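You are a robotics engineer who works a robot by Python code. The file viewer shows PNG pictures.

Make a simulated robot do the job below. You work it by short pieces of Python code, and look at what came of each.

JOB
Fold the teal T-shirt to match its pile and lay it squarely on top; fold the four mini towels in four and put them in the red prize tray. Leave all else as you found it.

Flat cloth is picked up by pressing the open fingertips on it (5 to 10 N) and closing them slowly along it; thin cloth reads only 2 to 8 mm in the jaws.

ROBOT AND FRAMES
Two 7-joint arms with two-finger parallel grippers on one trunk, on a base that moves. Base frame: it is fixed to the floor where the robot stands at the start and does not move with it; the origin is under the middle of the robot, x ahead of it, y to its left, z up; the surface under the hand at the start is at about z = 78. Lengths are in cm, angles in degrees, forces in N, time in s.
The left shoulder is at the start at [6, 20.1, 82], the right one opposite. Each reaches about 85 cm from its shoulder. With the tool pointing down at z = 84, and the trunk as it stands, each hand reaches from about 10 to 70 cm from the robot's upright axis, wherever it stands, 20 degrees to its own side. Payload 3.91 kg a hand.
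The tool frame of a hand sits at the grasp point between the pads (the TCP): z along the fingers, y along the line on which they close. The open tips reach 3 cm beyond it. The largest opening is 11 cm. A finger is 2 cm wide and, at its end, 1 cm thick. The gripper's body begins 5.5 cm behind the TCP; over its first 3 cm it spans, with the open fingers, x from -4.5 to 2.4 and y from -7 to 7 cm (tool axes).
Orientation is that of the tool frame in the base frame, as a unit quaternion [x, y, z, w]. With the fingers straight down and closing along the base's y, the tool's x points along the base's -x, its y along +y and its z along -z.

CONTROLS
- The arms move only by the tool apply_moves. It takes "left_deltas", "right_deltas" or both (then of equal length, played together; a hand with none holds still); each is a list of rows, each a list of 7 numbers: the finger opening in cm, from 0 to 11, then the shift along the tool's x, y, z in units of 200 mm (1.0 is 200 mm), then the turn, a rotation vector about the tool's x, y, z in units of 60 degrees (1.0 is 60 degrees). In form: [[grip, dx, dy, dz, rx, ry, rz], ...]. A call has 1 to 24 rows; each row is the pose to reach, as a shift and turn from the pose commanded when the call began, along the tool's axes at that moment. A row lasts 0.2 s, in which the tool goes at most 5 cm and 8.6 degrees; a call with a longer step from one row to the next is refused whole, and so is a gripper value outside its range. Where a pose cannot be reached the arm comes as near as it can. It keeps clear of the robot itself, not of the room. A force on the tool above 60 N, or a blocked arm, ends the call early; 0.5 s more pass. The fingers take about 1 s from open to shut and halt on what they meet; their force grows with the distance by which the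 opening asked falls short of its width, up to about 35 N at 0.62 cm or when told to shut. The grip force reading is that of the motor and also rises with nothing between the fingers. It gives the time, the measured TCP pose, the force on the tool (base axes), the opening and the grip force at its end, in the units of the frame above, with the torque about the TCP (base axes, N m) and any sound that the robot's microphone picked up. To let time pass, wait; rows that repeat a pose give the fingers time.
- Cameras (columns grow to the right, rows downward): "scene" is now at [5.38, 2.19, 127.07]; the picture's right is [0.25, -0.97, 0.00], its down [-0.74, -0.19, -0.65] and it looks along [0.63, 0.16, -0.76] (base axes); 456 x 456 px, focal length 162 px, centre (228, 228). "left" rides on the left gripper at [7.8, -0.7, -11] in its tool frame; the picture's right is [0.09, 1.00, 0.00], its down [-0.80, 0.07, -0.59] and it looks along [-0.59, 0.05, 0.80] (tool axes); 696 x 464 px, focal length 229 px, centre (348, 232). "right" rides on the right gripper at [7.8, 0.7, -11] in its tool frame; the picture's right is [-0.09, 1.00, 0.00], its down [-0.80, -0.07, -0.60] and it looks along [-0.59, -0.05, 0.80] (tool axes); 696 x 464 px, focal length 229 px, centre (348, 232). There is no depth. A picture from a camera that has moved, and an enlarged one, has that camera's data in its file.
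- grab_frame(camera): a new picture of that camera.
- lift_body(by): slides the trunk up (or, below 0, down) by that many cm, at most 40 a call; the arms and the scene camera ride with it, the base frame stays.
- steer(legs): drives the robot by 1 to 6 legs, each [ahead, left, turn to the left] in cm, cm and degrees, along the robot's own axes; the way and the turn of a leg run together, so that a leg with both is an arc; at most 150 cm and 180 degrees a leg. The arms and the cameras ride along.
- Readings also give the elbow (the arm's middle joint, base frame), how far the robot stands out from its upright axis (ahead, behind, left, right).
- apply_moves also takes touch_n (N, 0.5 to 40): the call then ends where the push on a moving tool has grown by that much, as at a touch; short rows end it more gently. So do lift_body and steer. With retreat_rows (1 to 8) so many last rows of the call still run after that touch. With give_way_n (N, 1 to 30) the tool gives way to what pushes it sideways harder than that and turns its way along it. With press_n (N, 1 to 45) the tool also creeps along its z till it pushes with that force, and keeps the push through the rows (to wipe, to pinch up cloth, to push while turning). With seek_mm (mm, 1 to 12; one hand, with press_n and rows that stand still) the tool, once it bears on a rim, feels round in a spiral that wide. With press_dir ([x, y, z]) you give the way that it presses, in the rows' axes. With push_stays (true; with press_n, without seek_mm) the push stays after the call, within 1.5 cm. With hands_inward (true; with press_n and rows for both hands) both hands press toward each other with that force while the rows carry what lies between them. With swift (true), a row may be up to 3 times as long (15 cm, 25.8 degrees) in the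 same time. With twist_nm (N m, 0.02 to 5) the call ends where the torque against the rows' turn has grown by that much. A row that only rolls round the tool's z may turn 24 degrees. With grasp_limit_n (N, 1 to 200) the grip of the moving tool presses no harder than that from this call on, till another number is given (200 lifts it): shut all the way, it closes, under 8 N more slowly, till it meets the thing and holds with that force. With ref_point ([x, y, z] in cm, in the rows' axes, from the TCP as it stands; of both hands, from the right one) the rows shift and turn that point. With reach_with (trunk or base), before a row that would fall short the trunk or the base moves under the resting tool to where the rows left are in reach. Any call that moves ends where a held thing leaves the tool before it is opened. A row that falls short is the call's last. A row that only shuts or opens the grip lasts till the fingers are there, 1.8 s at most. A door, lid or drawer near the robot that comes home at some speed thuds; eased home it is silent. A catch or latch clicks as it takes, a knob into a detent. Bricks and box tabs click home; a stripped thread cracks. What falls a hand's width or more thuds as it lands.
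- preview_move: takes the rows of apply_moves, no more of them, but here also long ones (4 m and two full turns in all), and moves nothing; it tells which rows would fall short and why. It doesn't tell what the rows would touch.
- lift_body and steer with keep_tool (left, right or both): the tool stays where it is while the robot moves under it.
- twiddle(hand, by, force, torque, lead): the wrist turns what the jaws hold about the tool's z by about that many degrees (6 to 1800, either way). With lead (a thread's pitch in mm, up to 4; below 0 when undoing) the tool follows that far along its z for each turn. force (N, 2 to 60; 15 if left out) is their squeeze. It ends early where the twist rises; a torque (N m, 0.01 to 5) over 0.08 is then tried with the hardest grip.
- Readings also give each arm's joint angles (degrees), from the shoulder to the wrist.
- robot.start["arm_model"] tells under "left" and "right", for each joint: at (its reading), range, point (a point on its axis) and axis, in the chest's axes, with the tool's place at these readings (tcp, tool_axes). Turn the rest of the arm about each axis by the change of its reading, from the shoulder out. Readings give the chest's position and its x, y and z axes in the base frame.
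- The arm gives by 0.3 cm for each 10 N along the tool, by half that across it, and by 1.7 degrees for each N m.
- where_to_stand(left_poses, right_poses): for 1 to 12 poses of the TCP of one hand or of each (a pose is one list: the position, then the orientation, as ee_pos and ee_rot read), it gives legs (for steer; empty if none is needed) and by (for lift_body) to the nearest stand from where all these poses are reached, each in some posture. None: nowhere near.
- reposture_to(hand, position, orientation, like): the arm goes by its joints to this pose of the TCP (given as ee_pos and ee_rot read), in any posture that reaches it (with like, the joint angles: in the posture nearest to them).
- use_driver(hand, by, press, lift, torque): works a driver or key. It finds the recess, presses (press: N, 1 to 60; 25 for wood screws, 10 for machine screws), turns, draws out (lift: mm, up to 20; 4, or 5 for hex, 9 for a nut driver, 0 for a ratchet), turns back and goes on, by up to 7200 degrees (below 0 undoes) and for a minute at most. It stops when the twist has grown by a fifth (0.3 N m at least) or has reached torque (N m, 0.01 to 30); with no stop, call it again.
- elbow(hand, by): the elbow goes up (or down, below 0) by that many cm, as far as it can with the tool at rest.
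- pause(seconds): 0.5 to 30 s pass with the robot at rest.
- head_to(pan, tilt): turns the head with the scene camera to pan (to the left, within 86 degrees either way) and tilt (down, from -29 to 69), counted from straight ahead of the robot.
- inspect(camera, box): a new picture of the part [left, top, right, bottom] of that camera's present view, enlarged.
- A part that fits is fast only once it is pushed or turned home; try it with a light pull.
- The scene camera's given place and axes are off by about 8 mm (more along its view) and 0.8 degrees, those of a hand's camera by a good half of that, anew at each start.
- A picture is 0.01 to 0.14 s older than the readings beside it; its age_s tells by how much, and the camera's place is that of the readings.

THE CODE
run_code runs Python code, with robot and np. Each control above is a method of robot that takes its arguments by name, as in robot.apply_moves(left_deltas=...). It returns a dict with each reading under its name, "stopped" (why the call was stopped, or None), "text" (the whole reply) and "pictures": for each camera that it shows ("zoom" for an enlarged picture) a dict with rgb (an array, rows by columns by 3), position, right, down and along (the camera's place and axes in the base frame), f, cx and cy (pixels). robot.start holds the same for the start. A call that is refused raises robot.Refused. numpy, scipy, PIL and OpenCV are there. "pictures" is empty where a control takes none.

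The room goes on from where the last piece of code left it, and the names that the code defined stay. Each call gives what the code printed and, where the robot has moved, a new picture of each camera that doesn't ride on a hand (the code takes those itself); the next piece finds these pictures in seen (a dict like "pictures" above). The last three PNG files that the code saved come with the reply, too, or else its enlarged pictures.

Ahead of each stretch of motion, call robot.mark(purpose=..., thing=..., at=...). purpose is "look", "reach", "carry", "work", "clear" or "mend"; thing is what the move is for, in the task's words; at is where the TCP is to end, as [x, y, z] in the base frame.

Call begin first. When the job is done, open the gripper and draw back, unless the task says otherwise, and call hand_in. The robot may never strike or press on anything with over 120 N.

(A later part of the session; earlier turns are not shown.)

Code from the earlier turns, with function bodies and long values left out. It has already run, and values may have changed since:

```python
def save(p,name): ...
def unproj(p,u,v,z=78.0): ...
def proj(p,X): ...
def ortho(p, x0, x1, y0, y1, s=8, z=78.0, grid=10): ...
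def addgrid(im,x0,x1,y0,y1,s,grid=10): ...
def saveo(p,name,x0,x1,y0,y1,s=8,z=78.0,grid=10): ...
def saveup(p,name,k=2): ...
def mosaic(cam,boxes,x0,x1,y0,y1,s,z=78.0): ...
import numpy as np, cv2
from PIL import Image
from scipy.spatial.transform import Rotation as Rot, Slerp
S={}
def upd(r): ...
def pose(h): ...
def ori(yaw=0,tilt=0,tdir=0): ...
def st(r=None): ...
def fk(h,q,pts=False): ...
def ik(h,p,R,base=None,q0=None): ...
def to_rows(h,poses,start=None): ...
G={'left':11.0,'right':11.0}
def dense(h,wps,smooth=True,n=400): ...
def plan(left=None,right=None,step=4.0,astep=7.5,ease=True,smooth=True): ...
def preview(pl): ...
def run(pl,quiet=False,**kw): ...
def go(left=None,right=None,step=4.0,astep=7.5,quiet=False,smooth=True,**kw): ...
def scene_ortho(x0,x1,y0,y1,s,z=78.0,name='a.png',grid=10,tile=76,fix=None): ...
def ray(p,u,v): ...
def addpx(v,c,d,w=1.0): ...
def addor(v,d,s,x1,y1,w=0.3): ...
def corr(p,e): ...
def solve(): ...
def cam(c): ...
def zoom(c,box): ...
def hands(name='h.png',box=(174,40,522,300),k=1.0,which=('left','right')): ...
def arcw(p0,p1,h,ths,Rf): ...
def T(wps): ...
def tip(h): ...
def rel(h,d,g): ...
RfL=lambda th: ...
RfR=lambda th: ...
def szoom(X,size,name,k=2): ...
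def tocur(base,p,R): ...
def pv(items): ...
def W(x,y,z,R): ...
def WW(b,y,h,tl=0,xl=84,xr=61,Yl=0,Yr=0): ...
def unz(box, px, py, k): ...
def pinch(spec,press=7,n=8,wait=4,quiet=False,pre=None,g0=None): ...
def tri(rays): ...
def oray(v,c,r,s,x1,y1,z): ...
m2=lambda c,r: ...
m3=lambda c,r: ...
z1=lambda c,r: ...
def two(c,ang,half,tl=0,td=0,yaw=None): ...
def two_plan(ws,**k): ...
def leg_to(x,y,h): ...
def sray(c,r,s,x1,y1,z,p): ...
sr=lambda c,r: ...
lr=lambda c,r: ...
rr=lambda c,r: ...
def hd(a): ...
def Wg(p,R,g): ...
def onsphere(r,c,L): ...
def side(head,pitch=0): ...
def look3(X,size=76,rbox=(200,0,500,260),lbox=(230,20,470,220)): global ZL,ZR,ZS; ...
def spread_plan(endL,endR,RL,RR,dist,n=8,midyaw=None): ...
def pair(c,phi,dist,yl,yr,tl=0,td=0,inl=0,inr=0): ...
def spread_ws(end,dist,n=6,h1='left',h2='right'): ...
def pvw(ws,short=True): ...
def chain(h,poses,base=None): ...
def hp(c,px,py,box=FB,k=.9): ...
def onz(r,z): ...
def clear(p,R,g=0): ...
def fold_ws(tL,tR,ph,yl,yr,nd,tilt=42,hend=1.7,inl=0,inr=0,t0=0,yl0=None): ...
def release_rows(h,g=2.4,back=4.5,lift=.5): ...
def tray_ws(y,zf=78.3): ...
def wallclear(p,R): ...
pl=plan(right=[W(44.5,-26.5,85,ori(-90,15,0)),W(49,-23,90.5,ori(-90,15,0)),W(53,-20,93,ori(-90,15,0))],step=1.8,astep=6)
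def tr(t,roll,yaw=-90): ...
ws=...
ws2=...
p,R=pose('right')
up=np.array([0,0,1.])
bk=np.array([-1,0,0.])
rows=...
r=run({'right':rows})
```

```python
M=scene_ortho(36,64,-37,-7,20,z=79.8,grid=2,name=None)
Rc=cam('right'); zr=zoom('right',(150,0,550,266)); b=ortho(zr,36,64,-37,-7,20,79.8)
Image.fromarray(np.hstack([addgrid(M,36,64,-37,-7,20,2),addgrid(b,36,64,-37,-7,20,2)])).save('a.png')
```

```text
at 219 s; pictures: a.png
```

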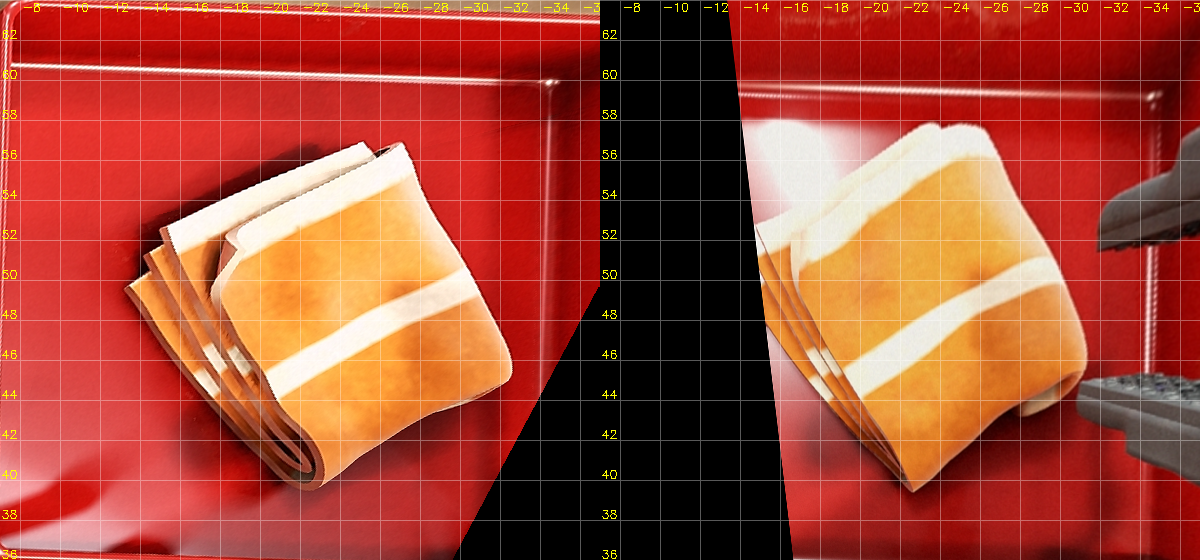

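```python
ZS=szoom([51,-16,80],30,None); ZR=zoom('right',(340,0,460,80))
a=np.asarray(ZS['rgb']).astype(np.uint8); b=np.asarray(ZR['rgb']).astype(np.uint8)
Image.fromarray(a).save('a.png'); Image.fromarray(b).save('b.png'); print(ZS['f'],ZR['f'])
```

```text
2457.0 1326.0
at 219 s; pictures: a.png, b.png
```

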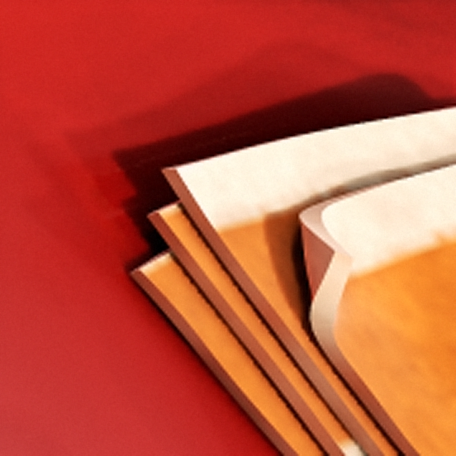

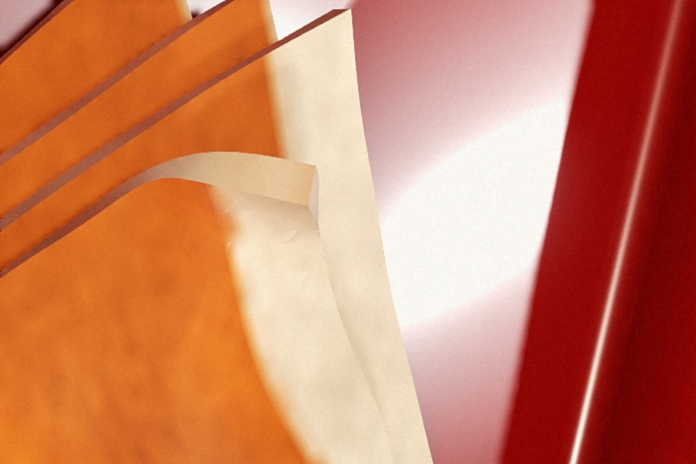

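```python
for n,a,b in[('ear',(345,255),(314,185)),('l3',(170,168),(345,10)),('base',(325,340),(150,172)),('base2',(330,205),(322,245))]:
    X,e=tri([ray(ZS,*a),ray(ZR,*b)]);print(n,np.round(X,2),round(e,2))
    if n=='ear': E=X
robot.mark(purpose='mend',thing='orange mini towel: take its top corner to refold it',at=[float(E[0]),float(E[1]),84])
Rg=ori(-17,12,-107)
c=E+0.5*hd(-107); 
pl=plan(right=[Wg([48,-21,89],ori(-45,15,-50),3.2),Wg([c[0],c[1],E[2]+2.0],Rg,3.2)],step=2.5,astep=6); r=preview(pl)
if 'every row' in r['text']:
    r=run(pl)
    ZS=szoom(E,36,'a.png',1); hands('b.png',box=(250,90,450,223),k=1,which=('right',))
```

```text
ear [ 50.68 -17.14  82.04] 0.04
l3 [ 52.46 -14.9   80.13] 0.06
base [ 48.84 -17.02  80.63] 0.04
base2 [ 51.94 -17.75  81.21] 0.3
15 rows: every row is in reach
L [67.9 79.7 99.1] yaw 100 z [-0. -0. -1.] op 3.98 gf 0.2 F [0.1, 0.0, 0.0] el [45.3, 73.7, 140.3]
R [ 50.6 -16.8  87.1] yaw -17 z [-0.06 -0.2  -0.98] op 3.31 gf 0.0 F [-0.2, 0.2, 0.3] el [24.4, -5.0, 120.4]
t 223.0 base [18.78, 48.13, -0.7] chest z 114.0
  > right joints allow a turn about the tool's z of: [350.0, 0.0]
at 223 s; pictures: scene, a.png, b.png
```

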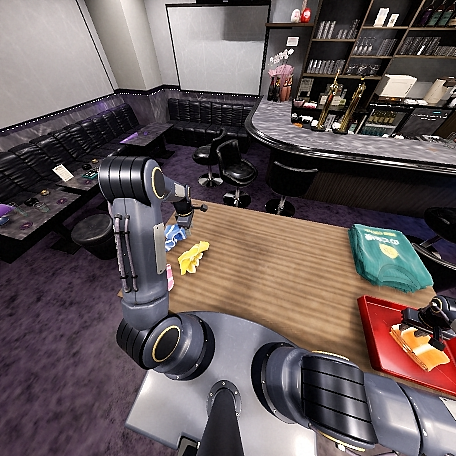

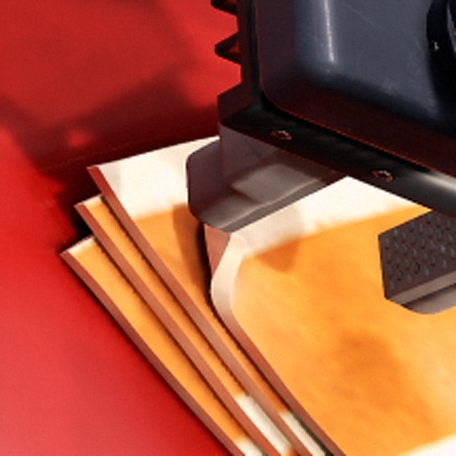

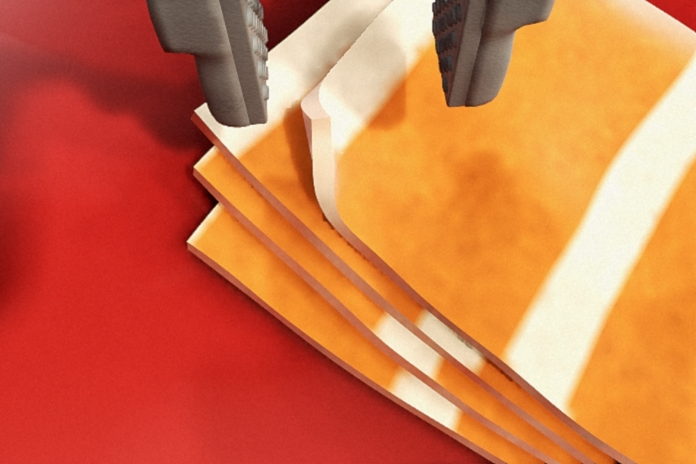

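```python
c=np.array([50.55,-17.5,80.4])
r=go(right=[Wg(c,Rg,3.2)],step=1.3,quiet=True); print(S['right_force'])
p,R=pose('right'); d=hd(-107)
r=run({'right':[(p+d*.1,R,2.4),(p+d*.3,R,1.6),(p+d*.6,R,0),(p+d*.7,R,0),(p+d*.7,R,0),(p+d*.7,R,0)]})
hands('a.png',box=(250,90,450,223),k=.8,which=('right',))
r=go(right=[W(50.5,-18.5,85.5,ori(-17,8,-107))],step=1.8)
hands('b.png',box=(200,40,500,240),k=.9,which=('right',))
```

```text
[-0.5, 0.2, 0.0]
L [67.9 79.7 99.1] yaw 100 z [-0.01 -0.   -1.  ] op 3.98 gf 0.1 F [-0.2, 0.1, 0.1] el [45.3, 73.7, 140.3]
R [ 50.4 -17.4  87.1] yaw -18 z [-0.06 -0.22 -0.97] op 0.0 gf 27.6 F [-0.1, 0.3, 0.0] el [23.0, -5.4, 117.6]
t 224.9 base [18.78, 48.13, -0.7] chest z 114.04
  > right joints allow a turn about the tool's z of: [350.0, 0.0]
L [67.9 79.7 99.1] yaw 100 z [-0.01 -0.   -1.  ] op 3.98 gf 0.1 F [-0.1, -0.1, 0.4] el [45.3, 73.7, 140.3]
R [ 50.4 -17.4  87.1] yaw -18 z [-0.06 -0.22 -0.97] op 0.0 gf 27.7 F [-0.2, 0.7, -0.1] el [23.0, -5.4, 117.6]
t 225.1 base [18.78, 48.13, -0.7] chest z 114.04
  > right hand out of reach, approached as far as the arm can: row 1 (row 1: joint 7 at its end (1 is at the shoulder); short by 1.6 cm and 6.0 degrees)
  > right joints allow a turn about the tool's z of: [360.0, 0.0]
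at 225 s; pictures: scene, a.png, b.png
```

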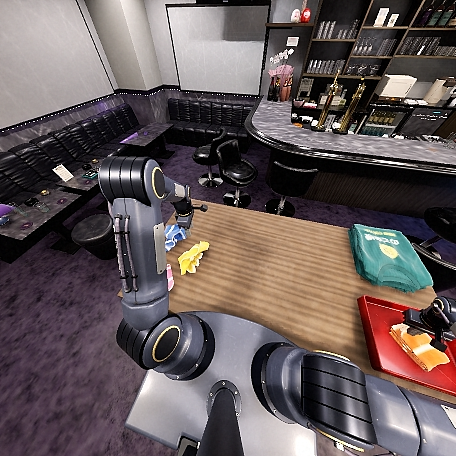

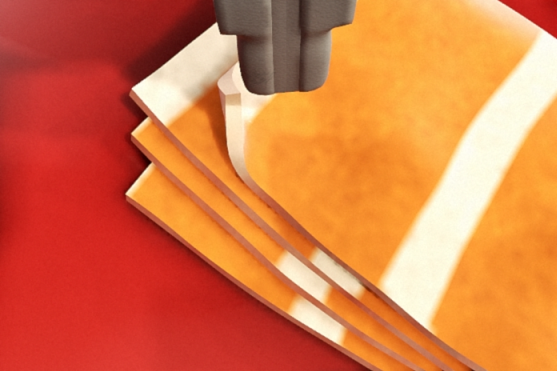

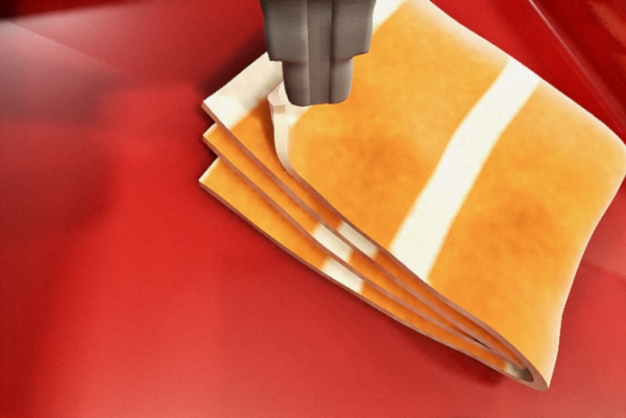

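```python
def run(pl,quiet=False,**kw):
    n=len(next(iter(pl.values()))); k=int(np.ceil(n/24)); cuts=np.linspace(0,n,k+1).round().astype(int)
    for a,b in zip(cuts[:-1],cuts[1:]):
        r=upd(robot.apply_moves(**{h+'_deltas':to_rows(h,v[a:b]) for h,v in pl.items()},**kw))
        for h,v in pl.items(): G[h]=v[b-1][2]
        if 'out of reach' in r['text']: st(r); raise RuntimeError('fell short')
        if r['stopped']: break
    if not quiet or r['stopped']: st(r)
    return r
print(S['right_joint angles'])
q=np.array(S['right_joint angles'])
for yaw,t in[(-17,12),(-30,10),(-45,10),(163,12)]:
    w=W(50.55,-17.5,80.4,ori(yaw,t,-107))
    for q0 in(q,[-80,70,0,50,0,50,0],[-80,70,-30,50,30,50,0],[-60,70,-30,50,30,50,-100]):
        s,e,P=ik('right',w[0],w[1],q0=np.array(q0,float)); print(yaw,s.round(),round(e,1),P[3].round())
```

```text
[91.8, 63.9, 69.6, 80.4, 86.3, -71.2, -172.3]
-17 [  88.   62.   57.   81.   90.  -62. -169.] 0.7 [ 26.  -6. 119.]
-17 [ 39.  51. -28.  79.   1.  29. -37.] 0.0 [ 45.   5. 128.]
-17 [ 31.  56. -44.  79.  26.  31. -54.] 0.0 [ 48.   7. 127.]
-17 [ 24.  64. -61.  79.  52.  38. -70.] 0.0 [ 52.  11. 124.]
-30 [  91.   68.   68.   78.   86.  -69. -161.] 0.0 [ 24.  -6. 115.]
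-30 [ 39.  52. -30.  78.   7.  31. -30.] 0.0 [ 45.   5. 128.]
-30 [ 31.  57. -46.  78.  32.  34. -46.] 0.0 [ 49.   8. 126.]
-30 [ 25.  65. -62.  78.  54.  41. -59.] 0.0 [ 52.  11. 123.]
-45 [  91.   69.   69.   78.   85.  -70. -146.] 0.0 [ 24.  -6. 115.]
-45 [ 38.  53. -33.  78.  12.  31. -18.] 0.0 [ 46.   5. 128.]
-45 [ 30.  58. -50.  78.  37.  35. -34.] 0.0 [ 50.   8. 126.]
-45 [ 24.  66. -64.  78.  56.  42. -45.] 0.0 [ 53.  11. 123.]
163 [ 94.  81.  85.  79.  68. -83.   4.] 0.0 [ 22.  -5. 108.]
163 [  87.   62.   57.   81.  -90.   61. -169.] 0.7 [ 26.  -6. 119.]
163 [  87.   62.   57.   81.  -90.   61. -169.] 0.7 [ 26.  -6. 119.]
163 [  87.   62.   57.   81.  -90.   61. -169.] 0.7 [ 26.  -6. 119.]
at 225 s; pictures: none, as the robot has not moved
```

```python
Rg=ori(-34,11,-120); c=np.array([50.45,-17.5,80.4])
pl=plan(right=[Wg([50.5,-17.5,83.8],ori(-28,12,-112),3.3),Wg(c,Rg,3.3)],step=1.2,astep=3); pl['right']=[(p,R,3.3) for p,R,g in pl['right']]
r=preview(pl)
if 'every row' in r['text']:
    r=run(pl); hands('c.png',box=(250,90,450,223),k=.7,which=('right',))
    p,R=pose('right'); d=hd(-120)
    r=run({'right':[(p+d*.1,R,2.4),(p+d*.3,R,1.6),(p+d*.6,R,0),(p+d*.7,R,0),(p+d*.7,R,0),(p+d*.7,R,0)]},quiet=True)
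    hands('a.png',box=(250,90,450,223),k=.7,which=('right',))
    r=go(right=[W(50.3,-18.5,85.5,ori(-38,8,-120))],step=1.8)
    hands('b.png',box=(200,40,500,240),k=.9,which=('right',))
```

```text
8 rows: every row is in reach
L [67.9 79.7 99.1] yaw 100 z [-0. -0. -1.] op 3.98 gf 0.1 F [0.1, -0.1, 0.2] el [45.3, 73.7, 140.3]
R [ 50.7 -17.   83.3] yaw -34 z [-0.1  -0.16 -0.98] op 3.3 gf 0.0 F [0.1, 0.2, 0.1] el [24.6, -5.6, 115.21]
t 227.1 base [18.78, 48.13, -0.7] chest z 114.04
  > right joints allow a turn about the tool's z of: [330.0, -10.0]
L [67.9 79.7 99.1] yaw 100 z [-0. -0. -1.] op 3.98 gf 0.0 F [0.0, 0.2, 0.2] el [45.3, 73.7, 140.3]
R [ 50.5 -18.1  88.5] yaw -38 z [-0.07 -0.12 -0.99] op 0.37 gf 5.4 F [-0.2, 0.1, -0.2] el [23.4, -5.4, 117.6]
t 229.7 base [18.78, 48.13, -0.7] chest z 114.02
  > right joints allow a turn about the tool's z of: [330.0, -10.0]
at 230 s; pictures: scene, c.png, a.png, b.png
```

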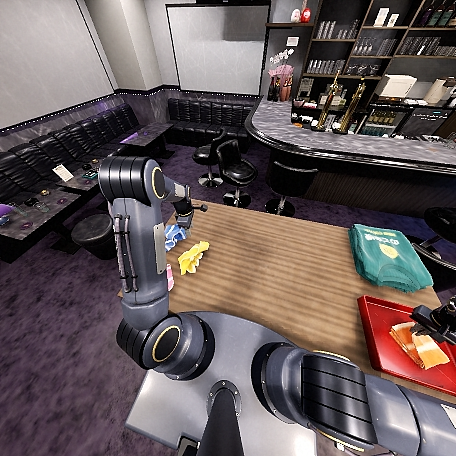

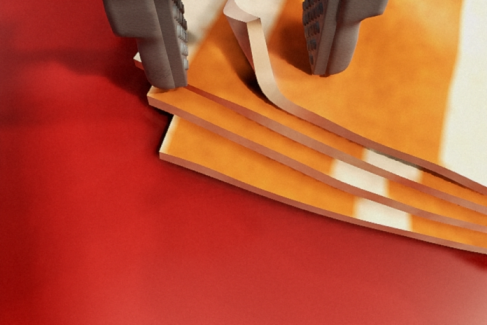

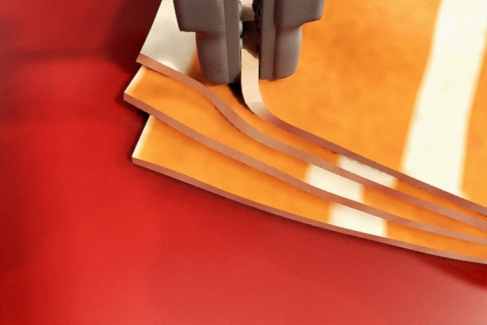

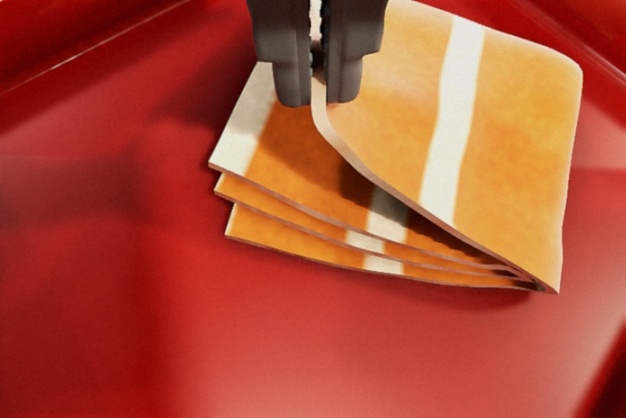

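```python
robot.mark(purpose='mend',thing='orange mini towel: hang it up to refold',at=[66,40,124])
pl=plan(right=[W(49,-20,96,ori(-45)),W(48,-17,112,ori(-50)),W(49,-8,123,ori(-50))],step=3.5)
r=preview(pl)
w=W(66,40,122,ori(0)); q,e,P=ik('right',w[0],w[1],q0=np.array([-20,40,0,70,-15,80,20.])); print(q.round(),e,P[3])
if 'every row' in r['text']:
    r=run(pl); print(S['right_joint angles'])
    pl=plan(right=[w],step=3.5); preview(pl)
    for q_,e_,P_ in chain('right',[(p,R) for p,R,g in pl['right'][::3]]): print(q_.round(),round(e_,1))
```

```text
13 rows: every row is in reach
[-29.  28.   0.  70. -18.  92.  29.] 0.00017194006378683162 [ 38.81195759  24.71147391 144.62118158]
L [67.9 79.8 99.1] yaw 100 z [-0. -0. -1.] op 3.98 gf 0.1 F [-0.1, 0.1, 0.1] el [45.3, 73.7, 140.3]
R [ 49.   -8.  126.1] yaw -50 z [ 0.  0. -1.] op 0.35 gf 5.0 F [0.0, 0.2, -0.4] el [21.4, 3.0, 136.5]
t 232.7 base [18.78, 48.13, -0.7] chest z 114.05
  > right joints allow a turn about the tool's z of: [340.0, -20.0]
[99.7, 28.6, 99.6, 66.4, 127.9, -109.0, -152.1]
16 rows: every row is in reach
[ 101.   28.  102.   70.  129. -108. -151.] 0.0
[  97.   25.  106.   81.  135. -105. -144.] 0.0
[  79.   22.   99.   86.  139. -103. -138.] 0.0
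[  51.   27.   88.   86.  136. -104. -129.] 0.0
[  25.   37.   80.   80.  130. -107. -125.] 0.0
[   8.   46.   74.   70.  125. -110. -126.] 0.0
at 233 s; pictures: scene
```

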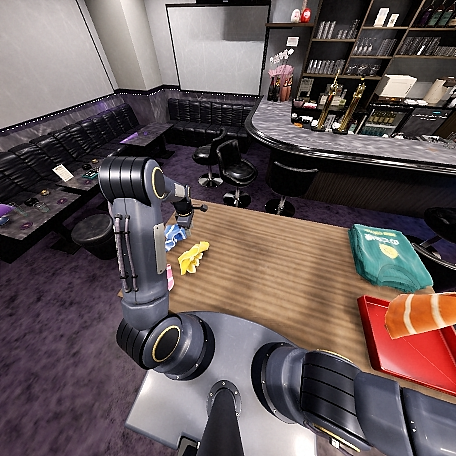

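```python
try:
    r=upd(robot.reposture_to(hand='right',position=[float(a) for a in w[0]],orientation=[float(a) for a in w[1].as_quat()],like=[-29,28,0,70,-18,92,29])); st(r); print(S['right_joint angles'])
    ZS=szoom([66,40,103],90,'a.png',1.2); ZR=zoom('right',(230,20,470,220)); save(ZR,'b.png')
except robot.Refused as ex: print(ex)
```

```text
it found no way there; nothing moved
at 236 s; pictures: scene
```

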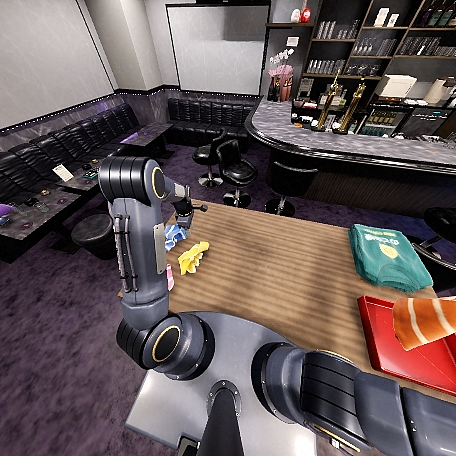

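```python
pl=plan(right=[W(56,14,123,ori(-28)),W(64,40,121,ori(0))],step=3.2); r=preview(pl)
if 'every row' in r['text']:
    r=run(pl); print(S['right_joint angles'])
    r=upd(robot.pause(seconds=1.0))
    ZS=szoom([64,40,103],90,'a.png',1.2); ZR=zoom('right',(230,20,470,220)); save(ZR,'b.png')
```

```text
17 rows: every row is in reach
L [67.9 79.9 99. ] yaw 100 z [-0. -0. -1.] op 3.98 gf 0.1 F [0.0, 0.0, 0.4] el [45.2, 73.7, 140.4]
R [ 64.2  40.1 124. ] yaw 0 z [ 0. -0. -1.] op 0.35 gf 4.4 F [-0.1, -0.2, -0.5] el [46.6, 15.5, 136.1]
t 243.2 base [18.78, 48.13, -0.7] chest z 114.05
  > right joints allow a turn about the tool's z of: [320.0, -50.0]
[10.4, 42.4, 72.3, 75.7, 128.6, -105.9, -124.8]
at 245 s; pictures: scene, a.png, b.png
```

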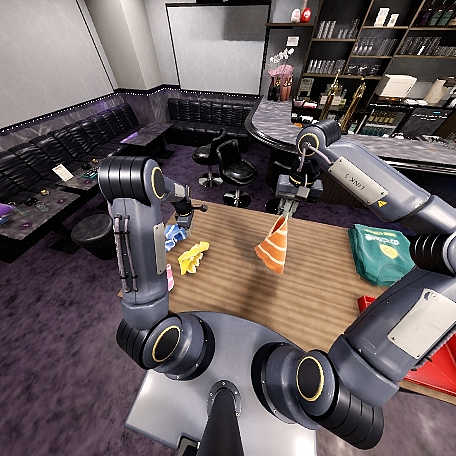

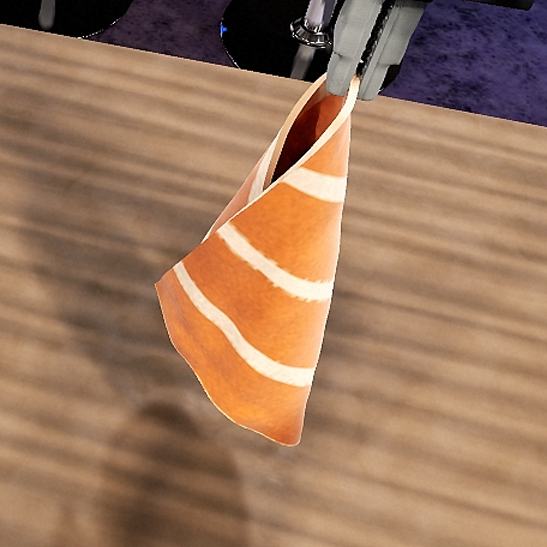

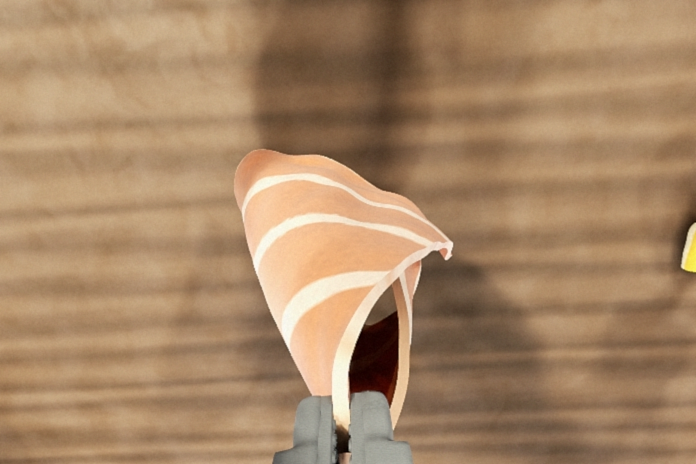

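```python
ZS=szoom([64,44,101],60,'a.png',1.2); ZR=zoom('right',(300,60,450,200)); save(ZR,'b.png')
```

```text
at 248 s; pictures: a.png, b.png
```

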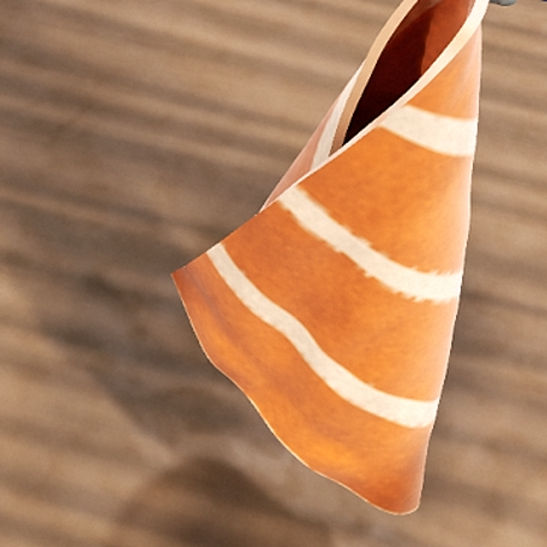

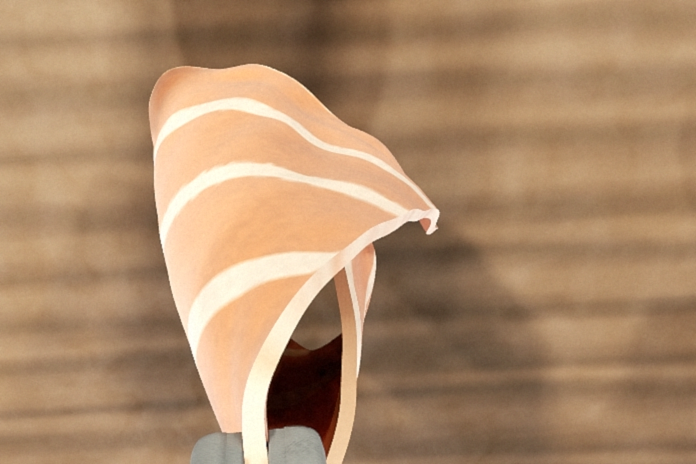

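```python
Dp,e=tri([ray(ZS,172/1.2,273/1.2),ray(ZR,431,233)]); print(Dp,e)
Q,e=tri([ray(ZS,210/1.2,360/1.2),ray(ZR,375,140)]); print(Q,e)
Q,e=tri([ray(ZS,215/1.2,246/1.2),ray(ZR,434,212)]); print(Q,e)
A=tip('right'); dpsi=42; A2=np.array([62,40,121.])
D2=A2+Rot.from_euler('z',dpsi,degrees=True).apply(Dp-A); print(D2)
def side2(head,pitch=0,top=False): return ori(head+(180 if top else 0),90-pitch,head)
H=-105
for top in(False,True):
    pl=plan(left=[Wg(D2-9*hd(H)+[0,0,1.3],side2(H,0,top),4.8)],right=[W(*A2,ori(dpsi))],astep=6.5); r=preview(pl)
    print([q.round() for q,e,P in chain('left',[(p,R) for p,R,g in pl['left']])][-1])
```

```text
[66.1896366  48.19360051 95.79611288] 0.28701699809939246
[62.00691928 45.60531827 95.35644869] 0.30700498383190455
[ 63.709788    46.85199739 102.57922917] 0.10330462534530936
[57.9503698  47.38737153 95.74610088]
26 rows: left hand would fall short: row 19, 20, 21, 22, 23, 24 (row 19: joint 6, 7 at its end (1 is at the shoulder); short by 1.3 cm and 9.0 degrees; another posture of the arm reaches the last pose; with reach_with the robot looks for a place from which the rows are in reach)
[ -7.  74. -44. 103.  73. 112. 169.]
16 rows: every row is in reach
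[27. 63.  8. 91. 44. 84. 30.]
at 251 s; pictures: scene
```

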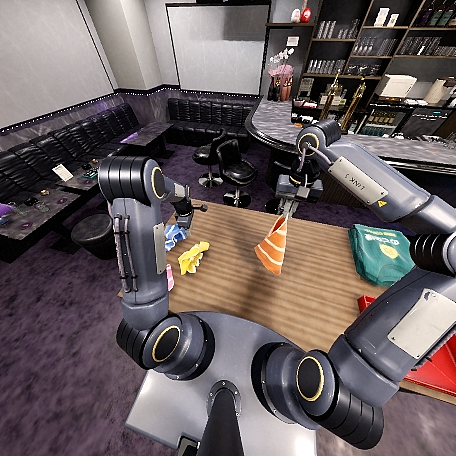

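```python
robot.mark(purpose='reach',thing='orange mini towel, second corner',at=[58.2,48.2,97])
r=run(pl)
def look3(X,size=60,holder='right',hb=(250,40,470,200),gb=(200,0,500,260)):
    global ZS,ZH,ZG
    g='left' if holder=='right' else 'right'
    ZS=szoom(X,size,None); ZH=zoom(holder,hb); ZG=zoom(g,gb)
    for n,z in(('a',ZS),('b',ZH),('c',ZG)): save(z,n+'.png')
look3([60,46,100],70)
```

```text
L [61.  59.  96.9] yaw 75 z [-0.26 -0.97  0.  ] op 4.59 gf 0.1 F [-0.6, -0.8, 0.7] el [51.7, 86.4, 123.7]
R [ 61.9  39.8 123.9] yaw 42 z [-0.  0. -1.] op 0.35 gf 4.8 F [0.2, 0.3, -0.3] el [46.8, 14.0, 135.0]
t 255.7 base [18.78, 48.13, -0.7] chest z 114.04
  > left joints allow a turn about the tool's z of: [270.0, -150.0]
  > right joints allow a turn about the tool's z of: [360.0, -10.0]
at 256 s; pictures: scene, a.png, b.png, c.png
```

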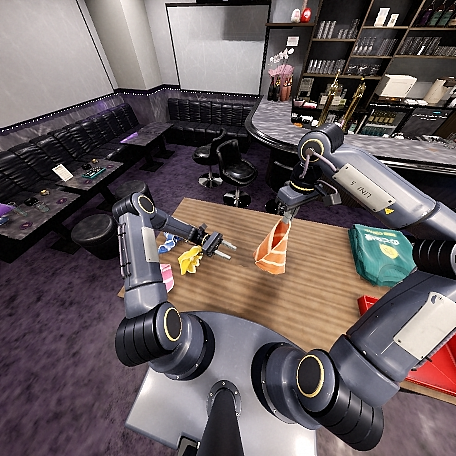

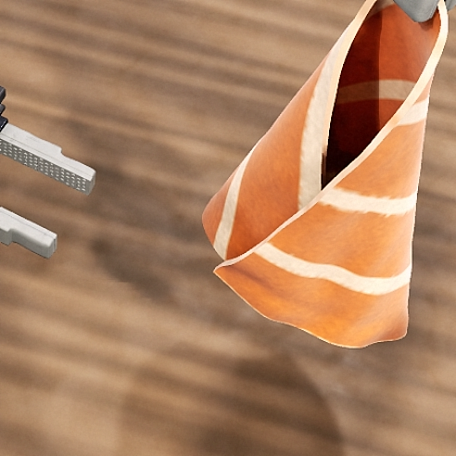

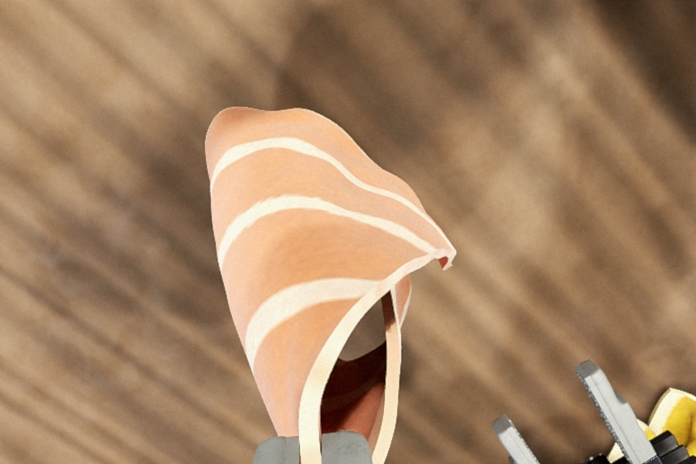

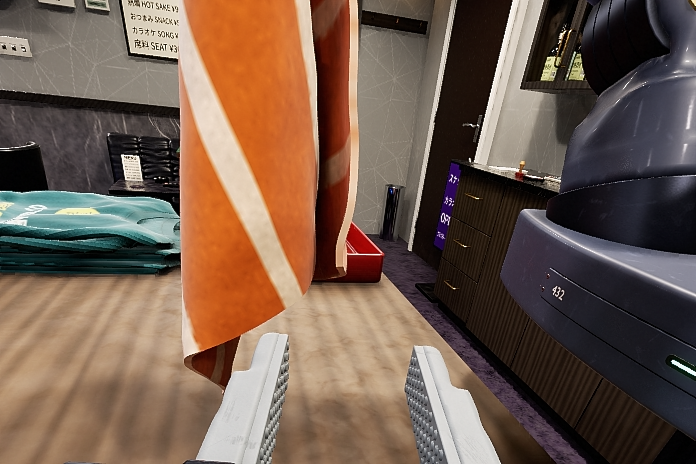

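```python
Dp,e=tri([ray(ZS,214,272),ray(ZH,449,267),ray(ZG,340,276)]); print('D',Dp,e)
X,e=tri([ray(ZS,220,258),ray(ZG,293,303)]); print('roll stripe',X,e)
X,e=tri([ray(ZS,203,218),ray(ZG,215,342)]); print('roll front?',X,e)
X,e=tri([ray(ZS,262,315),ray(ZH,400,177)]); print('bottom edge',X,e)
for px in[(312,280),(316,265)]:
    o,d=ray(ZG,*px); print(px,[np.round(o+d*t,1) for t in(22,24,26,28)])
print(np.linalg.norm(Dp-ZG['position']))
a=ortho(ZH,50,72,32,56,22,96); Image.fromarray(addgrid(a,50,72,32,56,22,2)).save('a.png')
```

```text
D [58.33486007 46.34206213 96.89224985] 0.2731981970443025
roll stripe [60.75076217 46.15840548 95.13129077] 0.14656353755536564
roll front? [65.09553941 47.58155542 93.26459947] 0.4991683119594773
bottom edge [57.16705034 42.24600456 94.28916318] 0.7644362402512271
(312, 280) [array([60.4, 49. , 97.6]), array([60. , 47.1, 97. ]), array([59.6, 45.3, 96.3]), array([59.2, 43.5, 95.6])]
(316, 265) [array([60.2, 48.8, 98.3]), array([59.8, 46.9, 97.7]), array([59.4, 45.1, 97.1]), array([58.9, 43.2, 96.5])]
25.139917797324962
at 256 s; pictures: a.png
```

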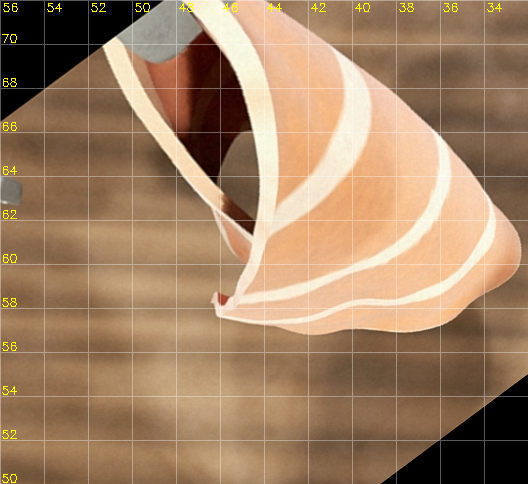

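```python
Rg=side2(-95,0,True)
pl=plan(left=[Wg([58.0,49.5,97.4],Rg,2.9),Wg([57.55,43.8,97.4],Rg,2.9)],step=1.6); r=preview(pl)
if 'every row' in r['text']: r=run(pl)
look3([60,46,98],50,gb=(250,100,450,260))
```

```text
10 rows: every row is in reach
L [57.8 46.8 97.4] yaw 85 z [-0.09 -1.   -0.  ] op 2.78 gf 0.0 F [-0.8, -0.4, 0.7] el [53.2, 84.1, 123.1]
R [ 61.9  39.8 124. ] yaw 42 z [-0.    0.01 -1.  ] op 0.35 gf 4.8 F [0.3, -0.1, -0.4] el [46.8, 14.0, 135.0]
t 259.7 base [18.78, 48.13, -0.7] chest z 114.04
  > left joints allow a turn about the tool's z of: [280.0, -160.0]
at 260 s; pictures: scene, a.png, b.png, c.png
```

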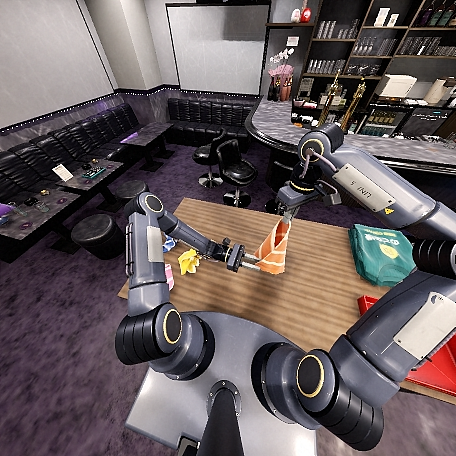

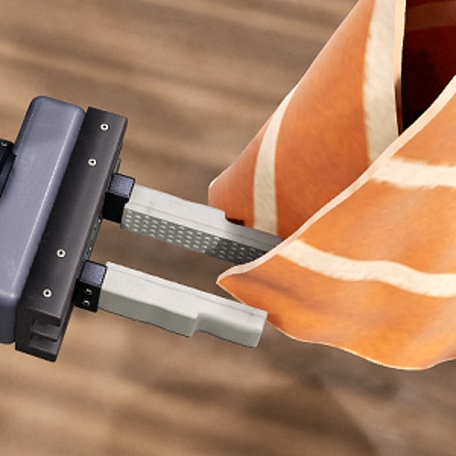

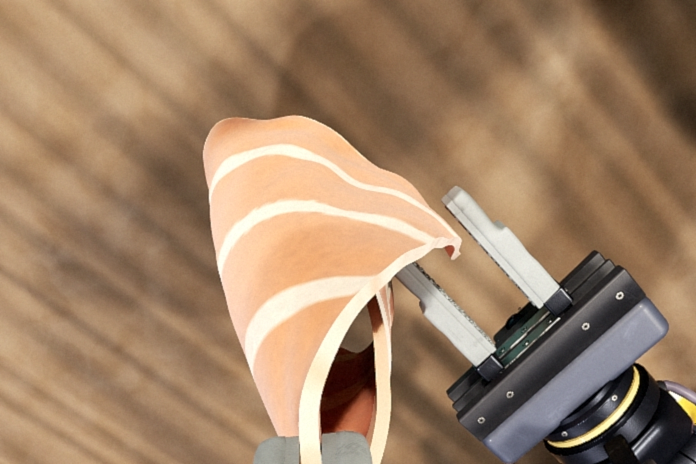

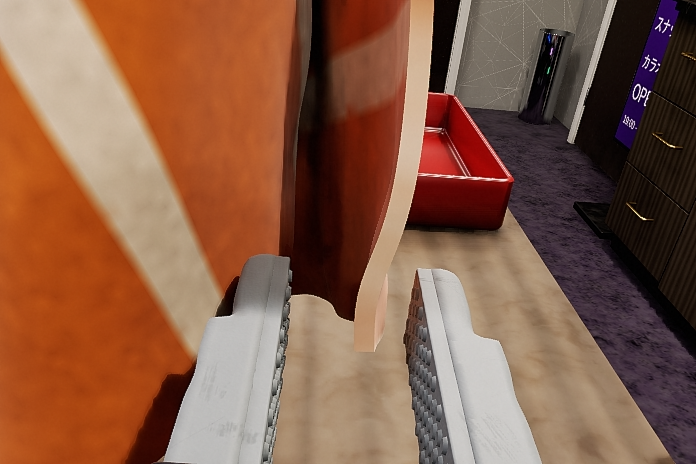

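```python
robot.mark(purpose='work',thing='orange mini towel: spread it',at=[64,56,110])
def shut(h,d=(0,0,0)):
    p,R=pose(h); d=np.array(d,float); g=G[h]
    return run({h:[(p+d*.5,R,g*.5),(p+d,R,0),(p+d,R,0),(p+d,R,0),(p+d,R,0)]})
r=shut('left',[-.2,0,0]); print(np.linalg.norm(tip('left')-tip('right')))
def seq_first(phi,c,yl,yr,inl,inr,dist,nsign=-1):
    n=phi+90*nsign; c3=np.array(list(c)+[0.])
    return [pair(c3+hd(n)*s+[0,0,78+h],phi,dist,yl,yr,t,n,inl,inr) for s,h,t in[(-6,28,-5),(3,22,-6),(14,13.5,4),(8,9,22),(2,1.7,42),(-3,5,42)]]
for phi,c in[(90,(56,46)),(60,(58,50)),(45,(60,52)),(120,(58,42))]:
    ws=seq_first(phi,c,0,-180,18,18,23); print(phi,c,end=' ')
    pvw(spread_ws(ws[0],23,6)+ws[1:])
```

```text
L [57.6 46.7 97.3] yaw 85 z [-0.08 -1.    0.  ] op 0.27 gf 34.3 F [-0.6, -0.7, 0.6] el [53.3, 84.2, 122.9]
R [ 61.9  39.8 124. ] yaw 42 z [-0.  0. -1.] op 0.35 gf 4.7 F [0.2, -0.1, -0.6] el [46.8, 14.0, 135.0]
t 261.3 base [18.78, 48.13, -0.7] chest z 114.04
  > left joints allow a turn about the tool's z of: [280.0, -160.0]
24.39192352449183
90 (56, 46) left hand would fall short: row 11 (row 11: the arm would meet the robot's body; short by 3.4 cm and 0.0 degrees; the last po | right hand would fall short: row 11 (row 11: the arm would meet the robot's body; short by 3.0 cm and 0.0 degrees; the last p
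60 (58, 50) right hand would fall short: row 10, 11 (row 10: the arm would meet the robot's body; short by 2.8 cm and 5.0 degrees; the la
45 (60, 52) right hand would fall short: row 10, 11 (row 10: the arm would meet the robot's body; short by 3.0 cm and 8.0 degrees; the la
120 (58, 42) left hand would fall short: row 10, 11 (row 10: the arm would meet the robot's body; short by 2.9 cm and 6.0 degrees; the las
at 262 s; pictures: scene
```

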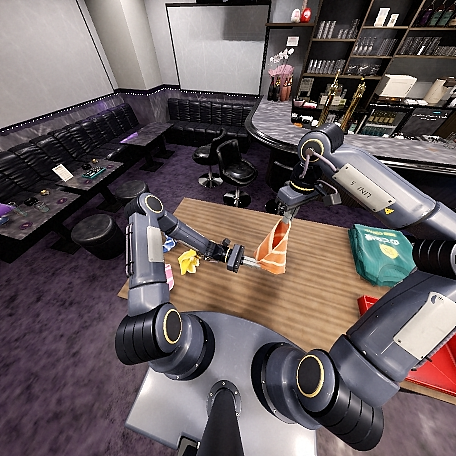

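```python
for phi,c in[(60,(67,46)),(50,(68,48)),(125,(66,50)),(90,(64,46))]:
    ws=seq_first(phi,c,0,-180,18,18,23.8); print(phi,c,end=' ')
    w2=spread_ws(ws[0],23.8,6)+ws[1:]
    pvw(w2)
    print([q.round().astype(int).tolist() for q,e,P in chain('right',[w[1][:2] for w in w2])][5::2])
```

```text
60 (67, 46) every row is in reach
[[27, 18, 50, 120, 156, -47, -23], [26, 47, 30, 96, 133, -37, -33], [34, 85, 32, 127, 15, -82, 50]]
50 (68, 48) left hand would fall short: row 8 (row 8: joint 4 at its end (1 is at the shoulder); short by 3.0 cm and 2.0 degrees; another
[[14, 20, 45, 121, 150, -44, -1], [22, 44, 25, 103, 128, -31, -14], [11, 84, 25, 124, 31, -87, 73]]
125 (66, 50) every row is in reach
[[20, 52, 56, 76, 139, -89, -85], [-4, 88, 48, 21, 130, -86, -104], [40, 80, 43, 92, 108, -15, -99]]
90 (64, 46) every row is in reach
[[36, 27, 56, 109, 154, -63, -59], [22, 61, 40, 75, 135, -56, -66], [3, 66, -11, 122, 158, 49, -89]]
at 264 s; pictures: scene
```

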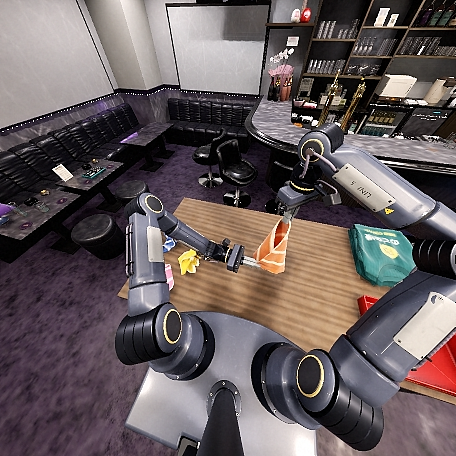

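```python
PHI,C3,YL,YR,INL,INR,DIST=60,np.array([66,46,0.]),0,-180,18,18,24.2; N=PHI-90
ws=spread_ws(pair(C3+hd(N)*-6+[0,0,107],PHI,DIST,YL,YR,-5,N,INL,INR),DIST,8)
pl=two_plan(ws,step=2.5,astep=7); r=preview(pl)
if 'every row' in r['text']:
    r=run(pl)
    z=szoom([61,49,95],110,'a.png',1.3)
    hands(box=(0,0,696,464),k=.9)
```

```text
25 rows: every row is in reach
L [ 67.6  60.1 109.9] yaw 60 z [-0.23 -0.22 -0.95] op 0.27 gf 34.6 F [-0.4, 0.0, -0.1] el [44.2, 71.8, 141.4]
R [ 54.5  37.6 109.8] yaw -120 z [ 0.08  0.31 -0.95] op 0.35 gf 4.8 F [0.1, 0.5, -0.1] el [33.3, 9.7, 140.9]
t 270.7 base [18.78, 48.13, -0.7] chest z 114.03
  > left joints allow a turn about the tool's z of: [280.0, -140.0]
  > right joints allow a turn about the tool's z of: [200.0, -190.0]
at 271 s; pictures: scene, a.png, h.png
```

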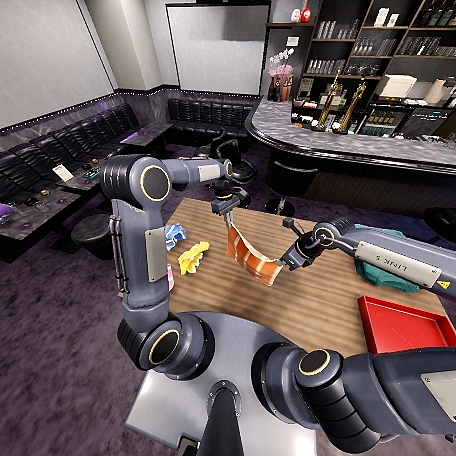

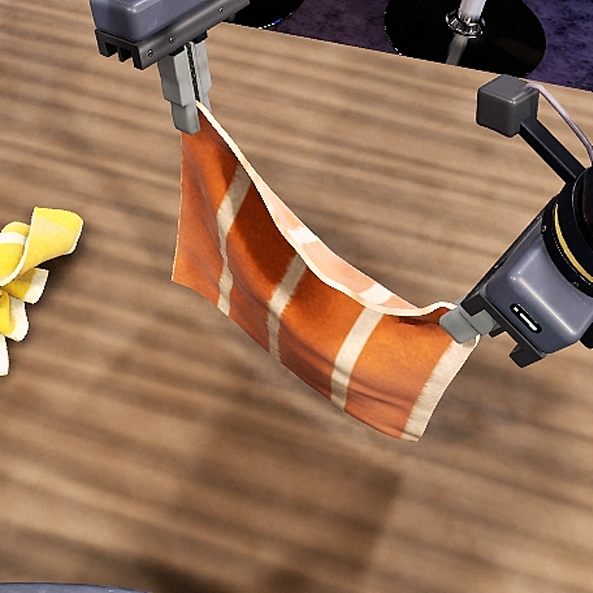

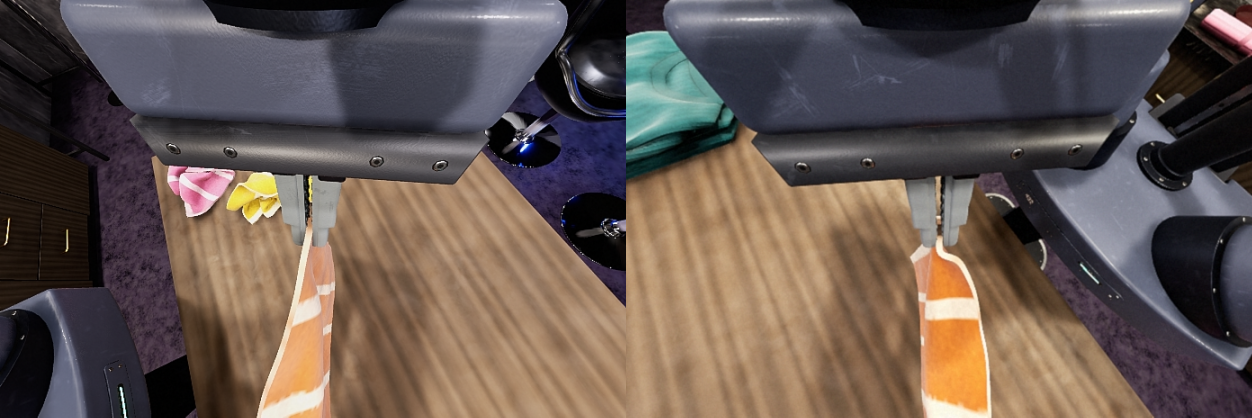

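```python
robot.mark(purpose='work',thing='orange mini towel: lay its lower half down',at=[72,28,94.5])
DIST=24.8; INR=26
ws=[pair(C3+hd(N)*s+[0,0,78+h],PHI,DIST,YL,YR,t,N,INL,INR) for s,h,t in[(-3.5,25.5,-6),(2.5,23,-6),(8.5,19.3,-2),(13.5,14.5,4)]]
pl=two_plan(ws,step=2.2,astep=6); r=preview(pl)
if 'every row' in r['text']:
    r=run(pl)
    M=scene_ortho(50,95,20,65,14,z=78.35,grid=5)
```

```text
13 rows: every row is in reach
L [84.2 51.  95.4] yaw 60 z [-0.1  -0.3  -0.95] op 0.27 gf 34.7 F [-0.4, 0.0, 0.3] el [56.8, 64.5, 123.8]
R [70.6 27.5 95.2] yaw -120 z [ 0.27  0.35 -0.9 ] op 0.35 gf 4.7 F [-0.1, 0.4, -0.1] el [42.9, 4.2, 128.9]
t 275.2 base [18.78, 48.13, -0.7] chest z 114.03
  > left joints allow a turn about the tool's z of: [250.0, -110.0]
  > right joints allow a turn about the tool's z of: [230.0, -150.0]
at 275 s; pictures: scene, a.png
```

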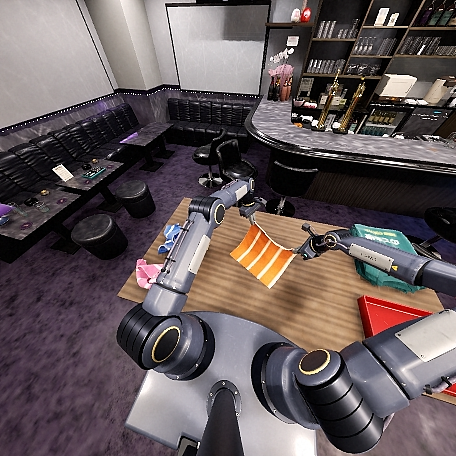

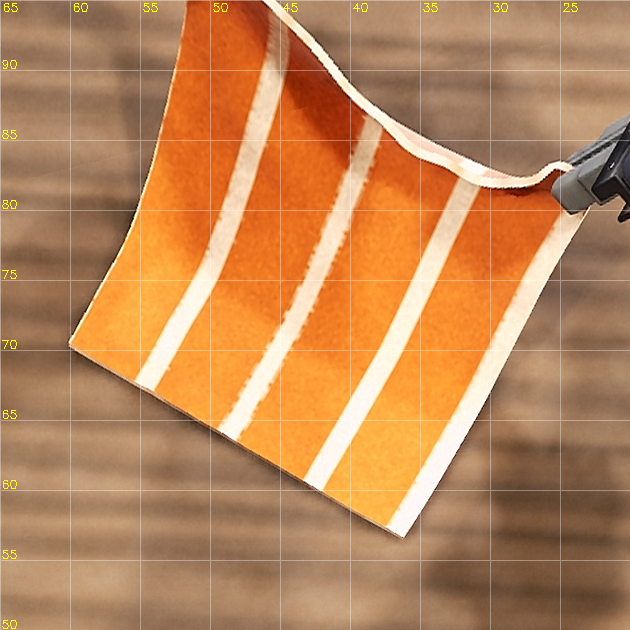

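```python
def first_fold(Bl,Br,ml,mr,inl,inr,yl=0,yr=-180,tilt=40):
    Bl=np.array(list(Bl)+[78.35]);Br=np.array(list(Br)+[78.35])
    u=(Bl-Br)/np.linalg.norm(Bl-Br); ph=np.degrees(np.arctan2(u[1],u[0])); n=hd(ph-90)
    tL=Bl-ml[0]*u+ml[1]*n; tR=Br+mr[0]*u+mr[1]*n; print('L',round(np.linalg.norm(Bl-Br),1),'dist',round(np.linalg.norm(tL-tR),1),ph)
    ws=fold_ws(tL,tR,ph,yl,yr,ph-90,tilt=tilt,inl=inl,inr=inr,t0=4); print([clear(w[0],w[1]) for w in ws[-1]])
    return two_plan(ws,step=1.8,astep=5)
pl=first_fold((70.5,60.1),(56.7,36.3),(1.3,1.9),(1.1,1.4),16,22); r=preview(pl)
robot.mark(purpose='work',thing='orange mini towel: first fold',at=[float(a) for a in pl['right'][-1][0]])
if 'every row' in r['text']:
    r=run(pl)
    M=scene_ortho(50,90,22,65,14,z=78.8,grid=5)
    hands(box=(150,0,550,266),k=.8)
```

```text
L 27.5 dist 25.1 59.89347295884162
[(np.float64(2.4), np.float64(1.1)), (np.float64(1.7), np.float64(1.0))]
14 rows: every row is in reach
L [70.3 59.6 81.8] yaw 59 z [ 0.4  -0.54 -0.74] op 0.27 gf 34.1 F [-0.3, -0.4, 0.5] el [51.1, 88.7, 120.3]
R [56.4 36.5 81.8] yaw -121 z [ 0.71  0.02 -0.71] op 0.35 gf 4.3 F [0.1, 0.2, 0.2] el [55.1, 14.1, 114.1]
t 279.1 base [18.78, 48.13, -0.7] chest z 113.99
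  > left joints allow a turn about the tool's z of: [340.0, -260.0]
  > right joints allow a turn about the tool's z of: [110.0, -250.0]
at 279 s; pictures: scene, a.png, h.png
```

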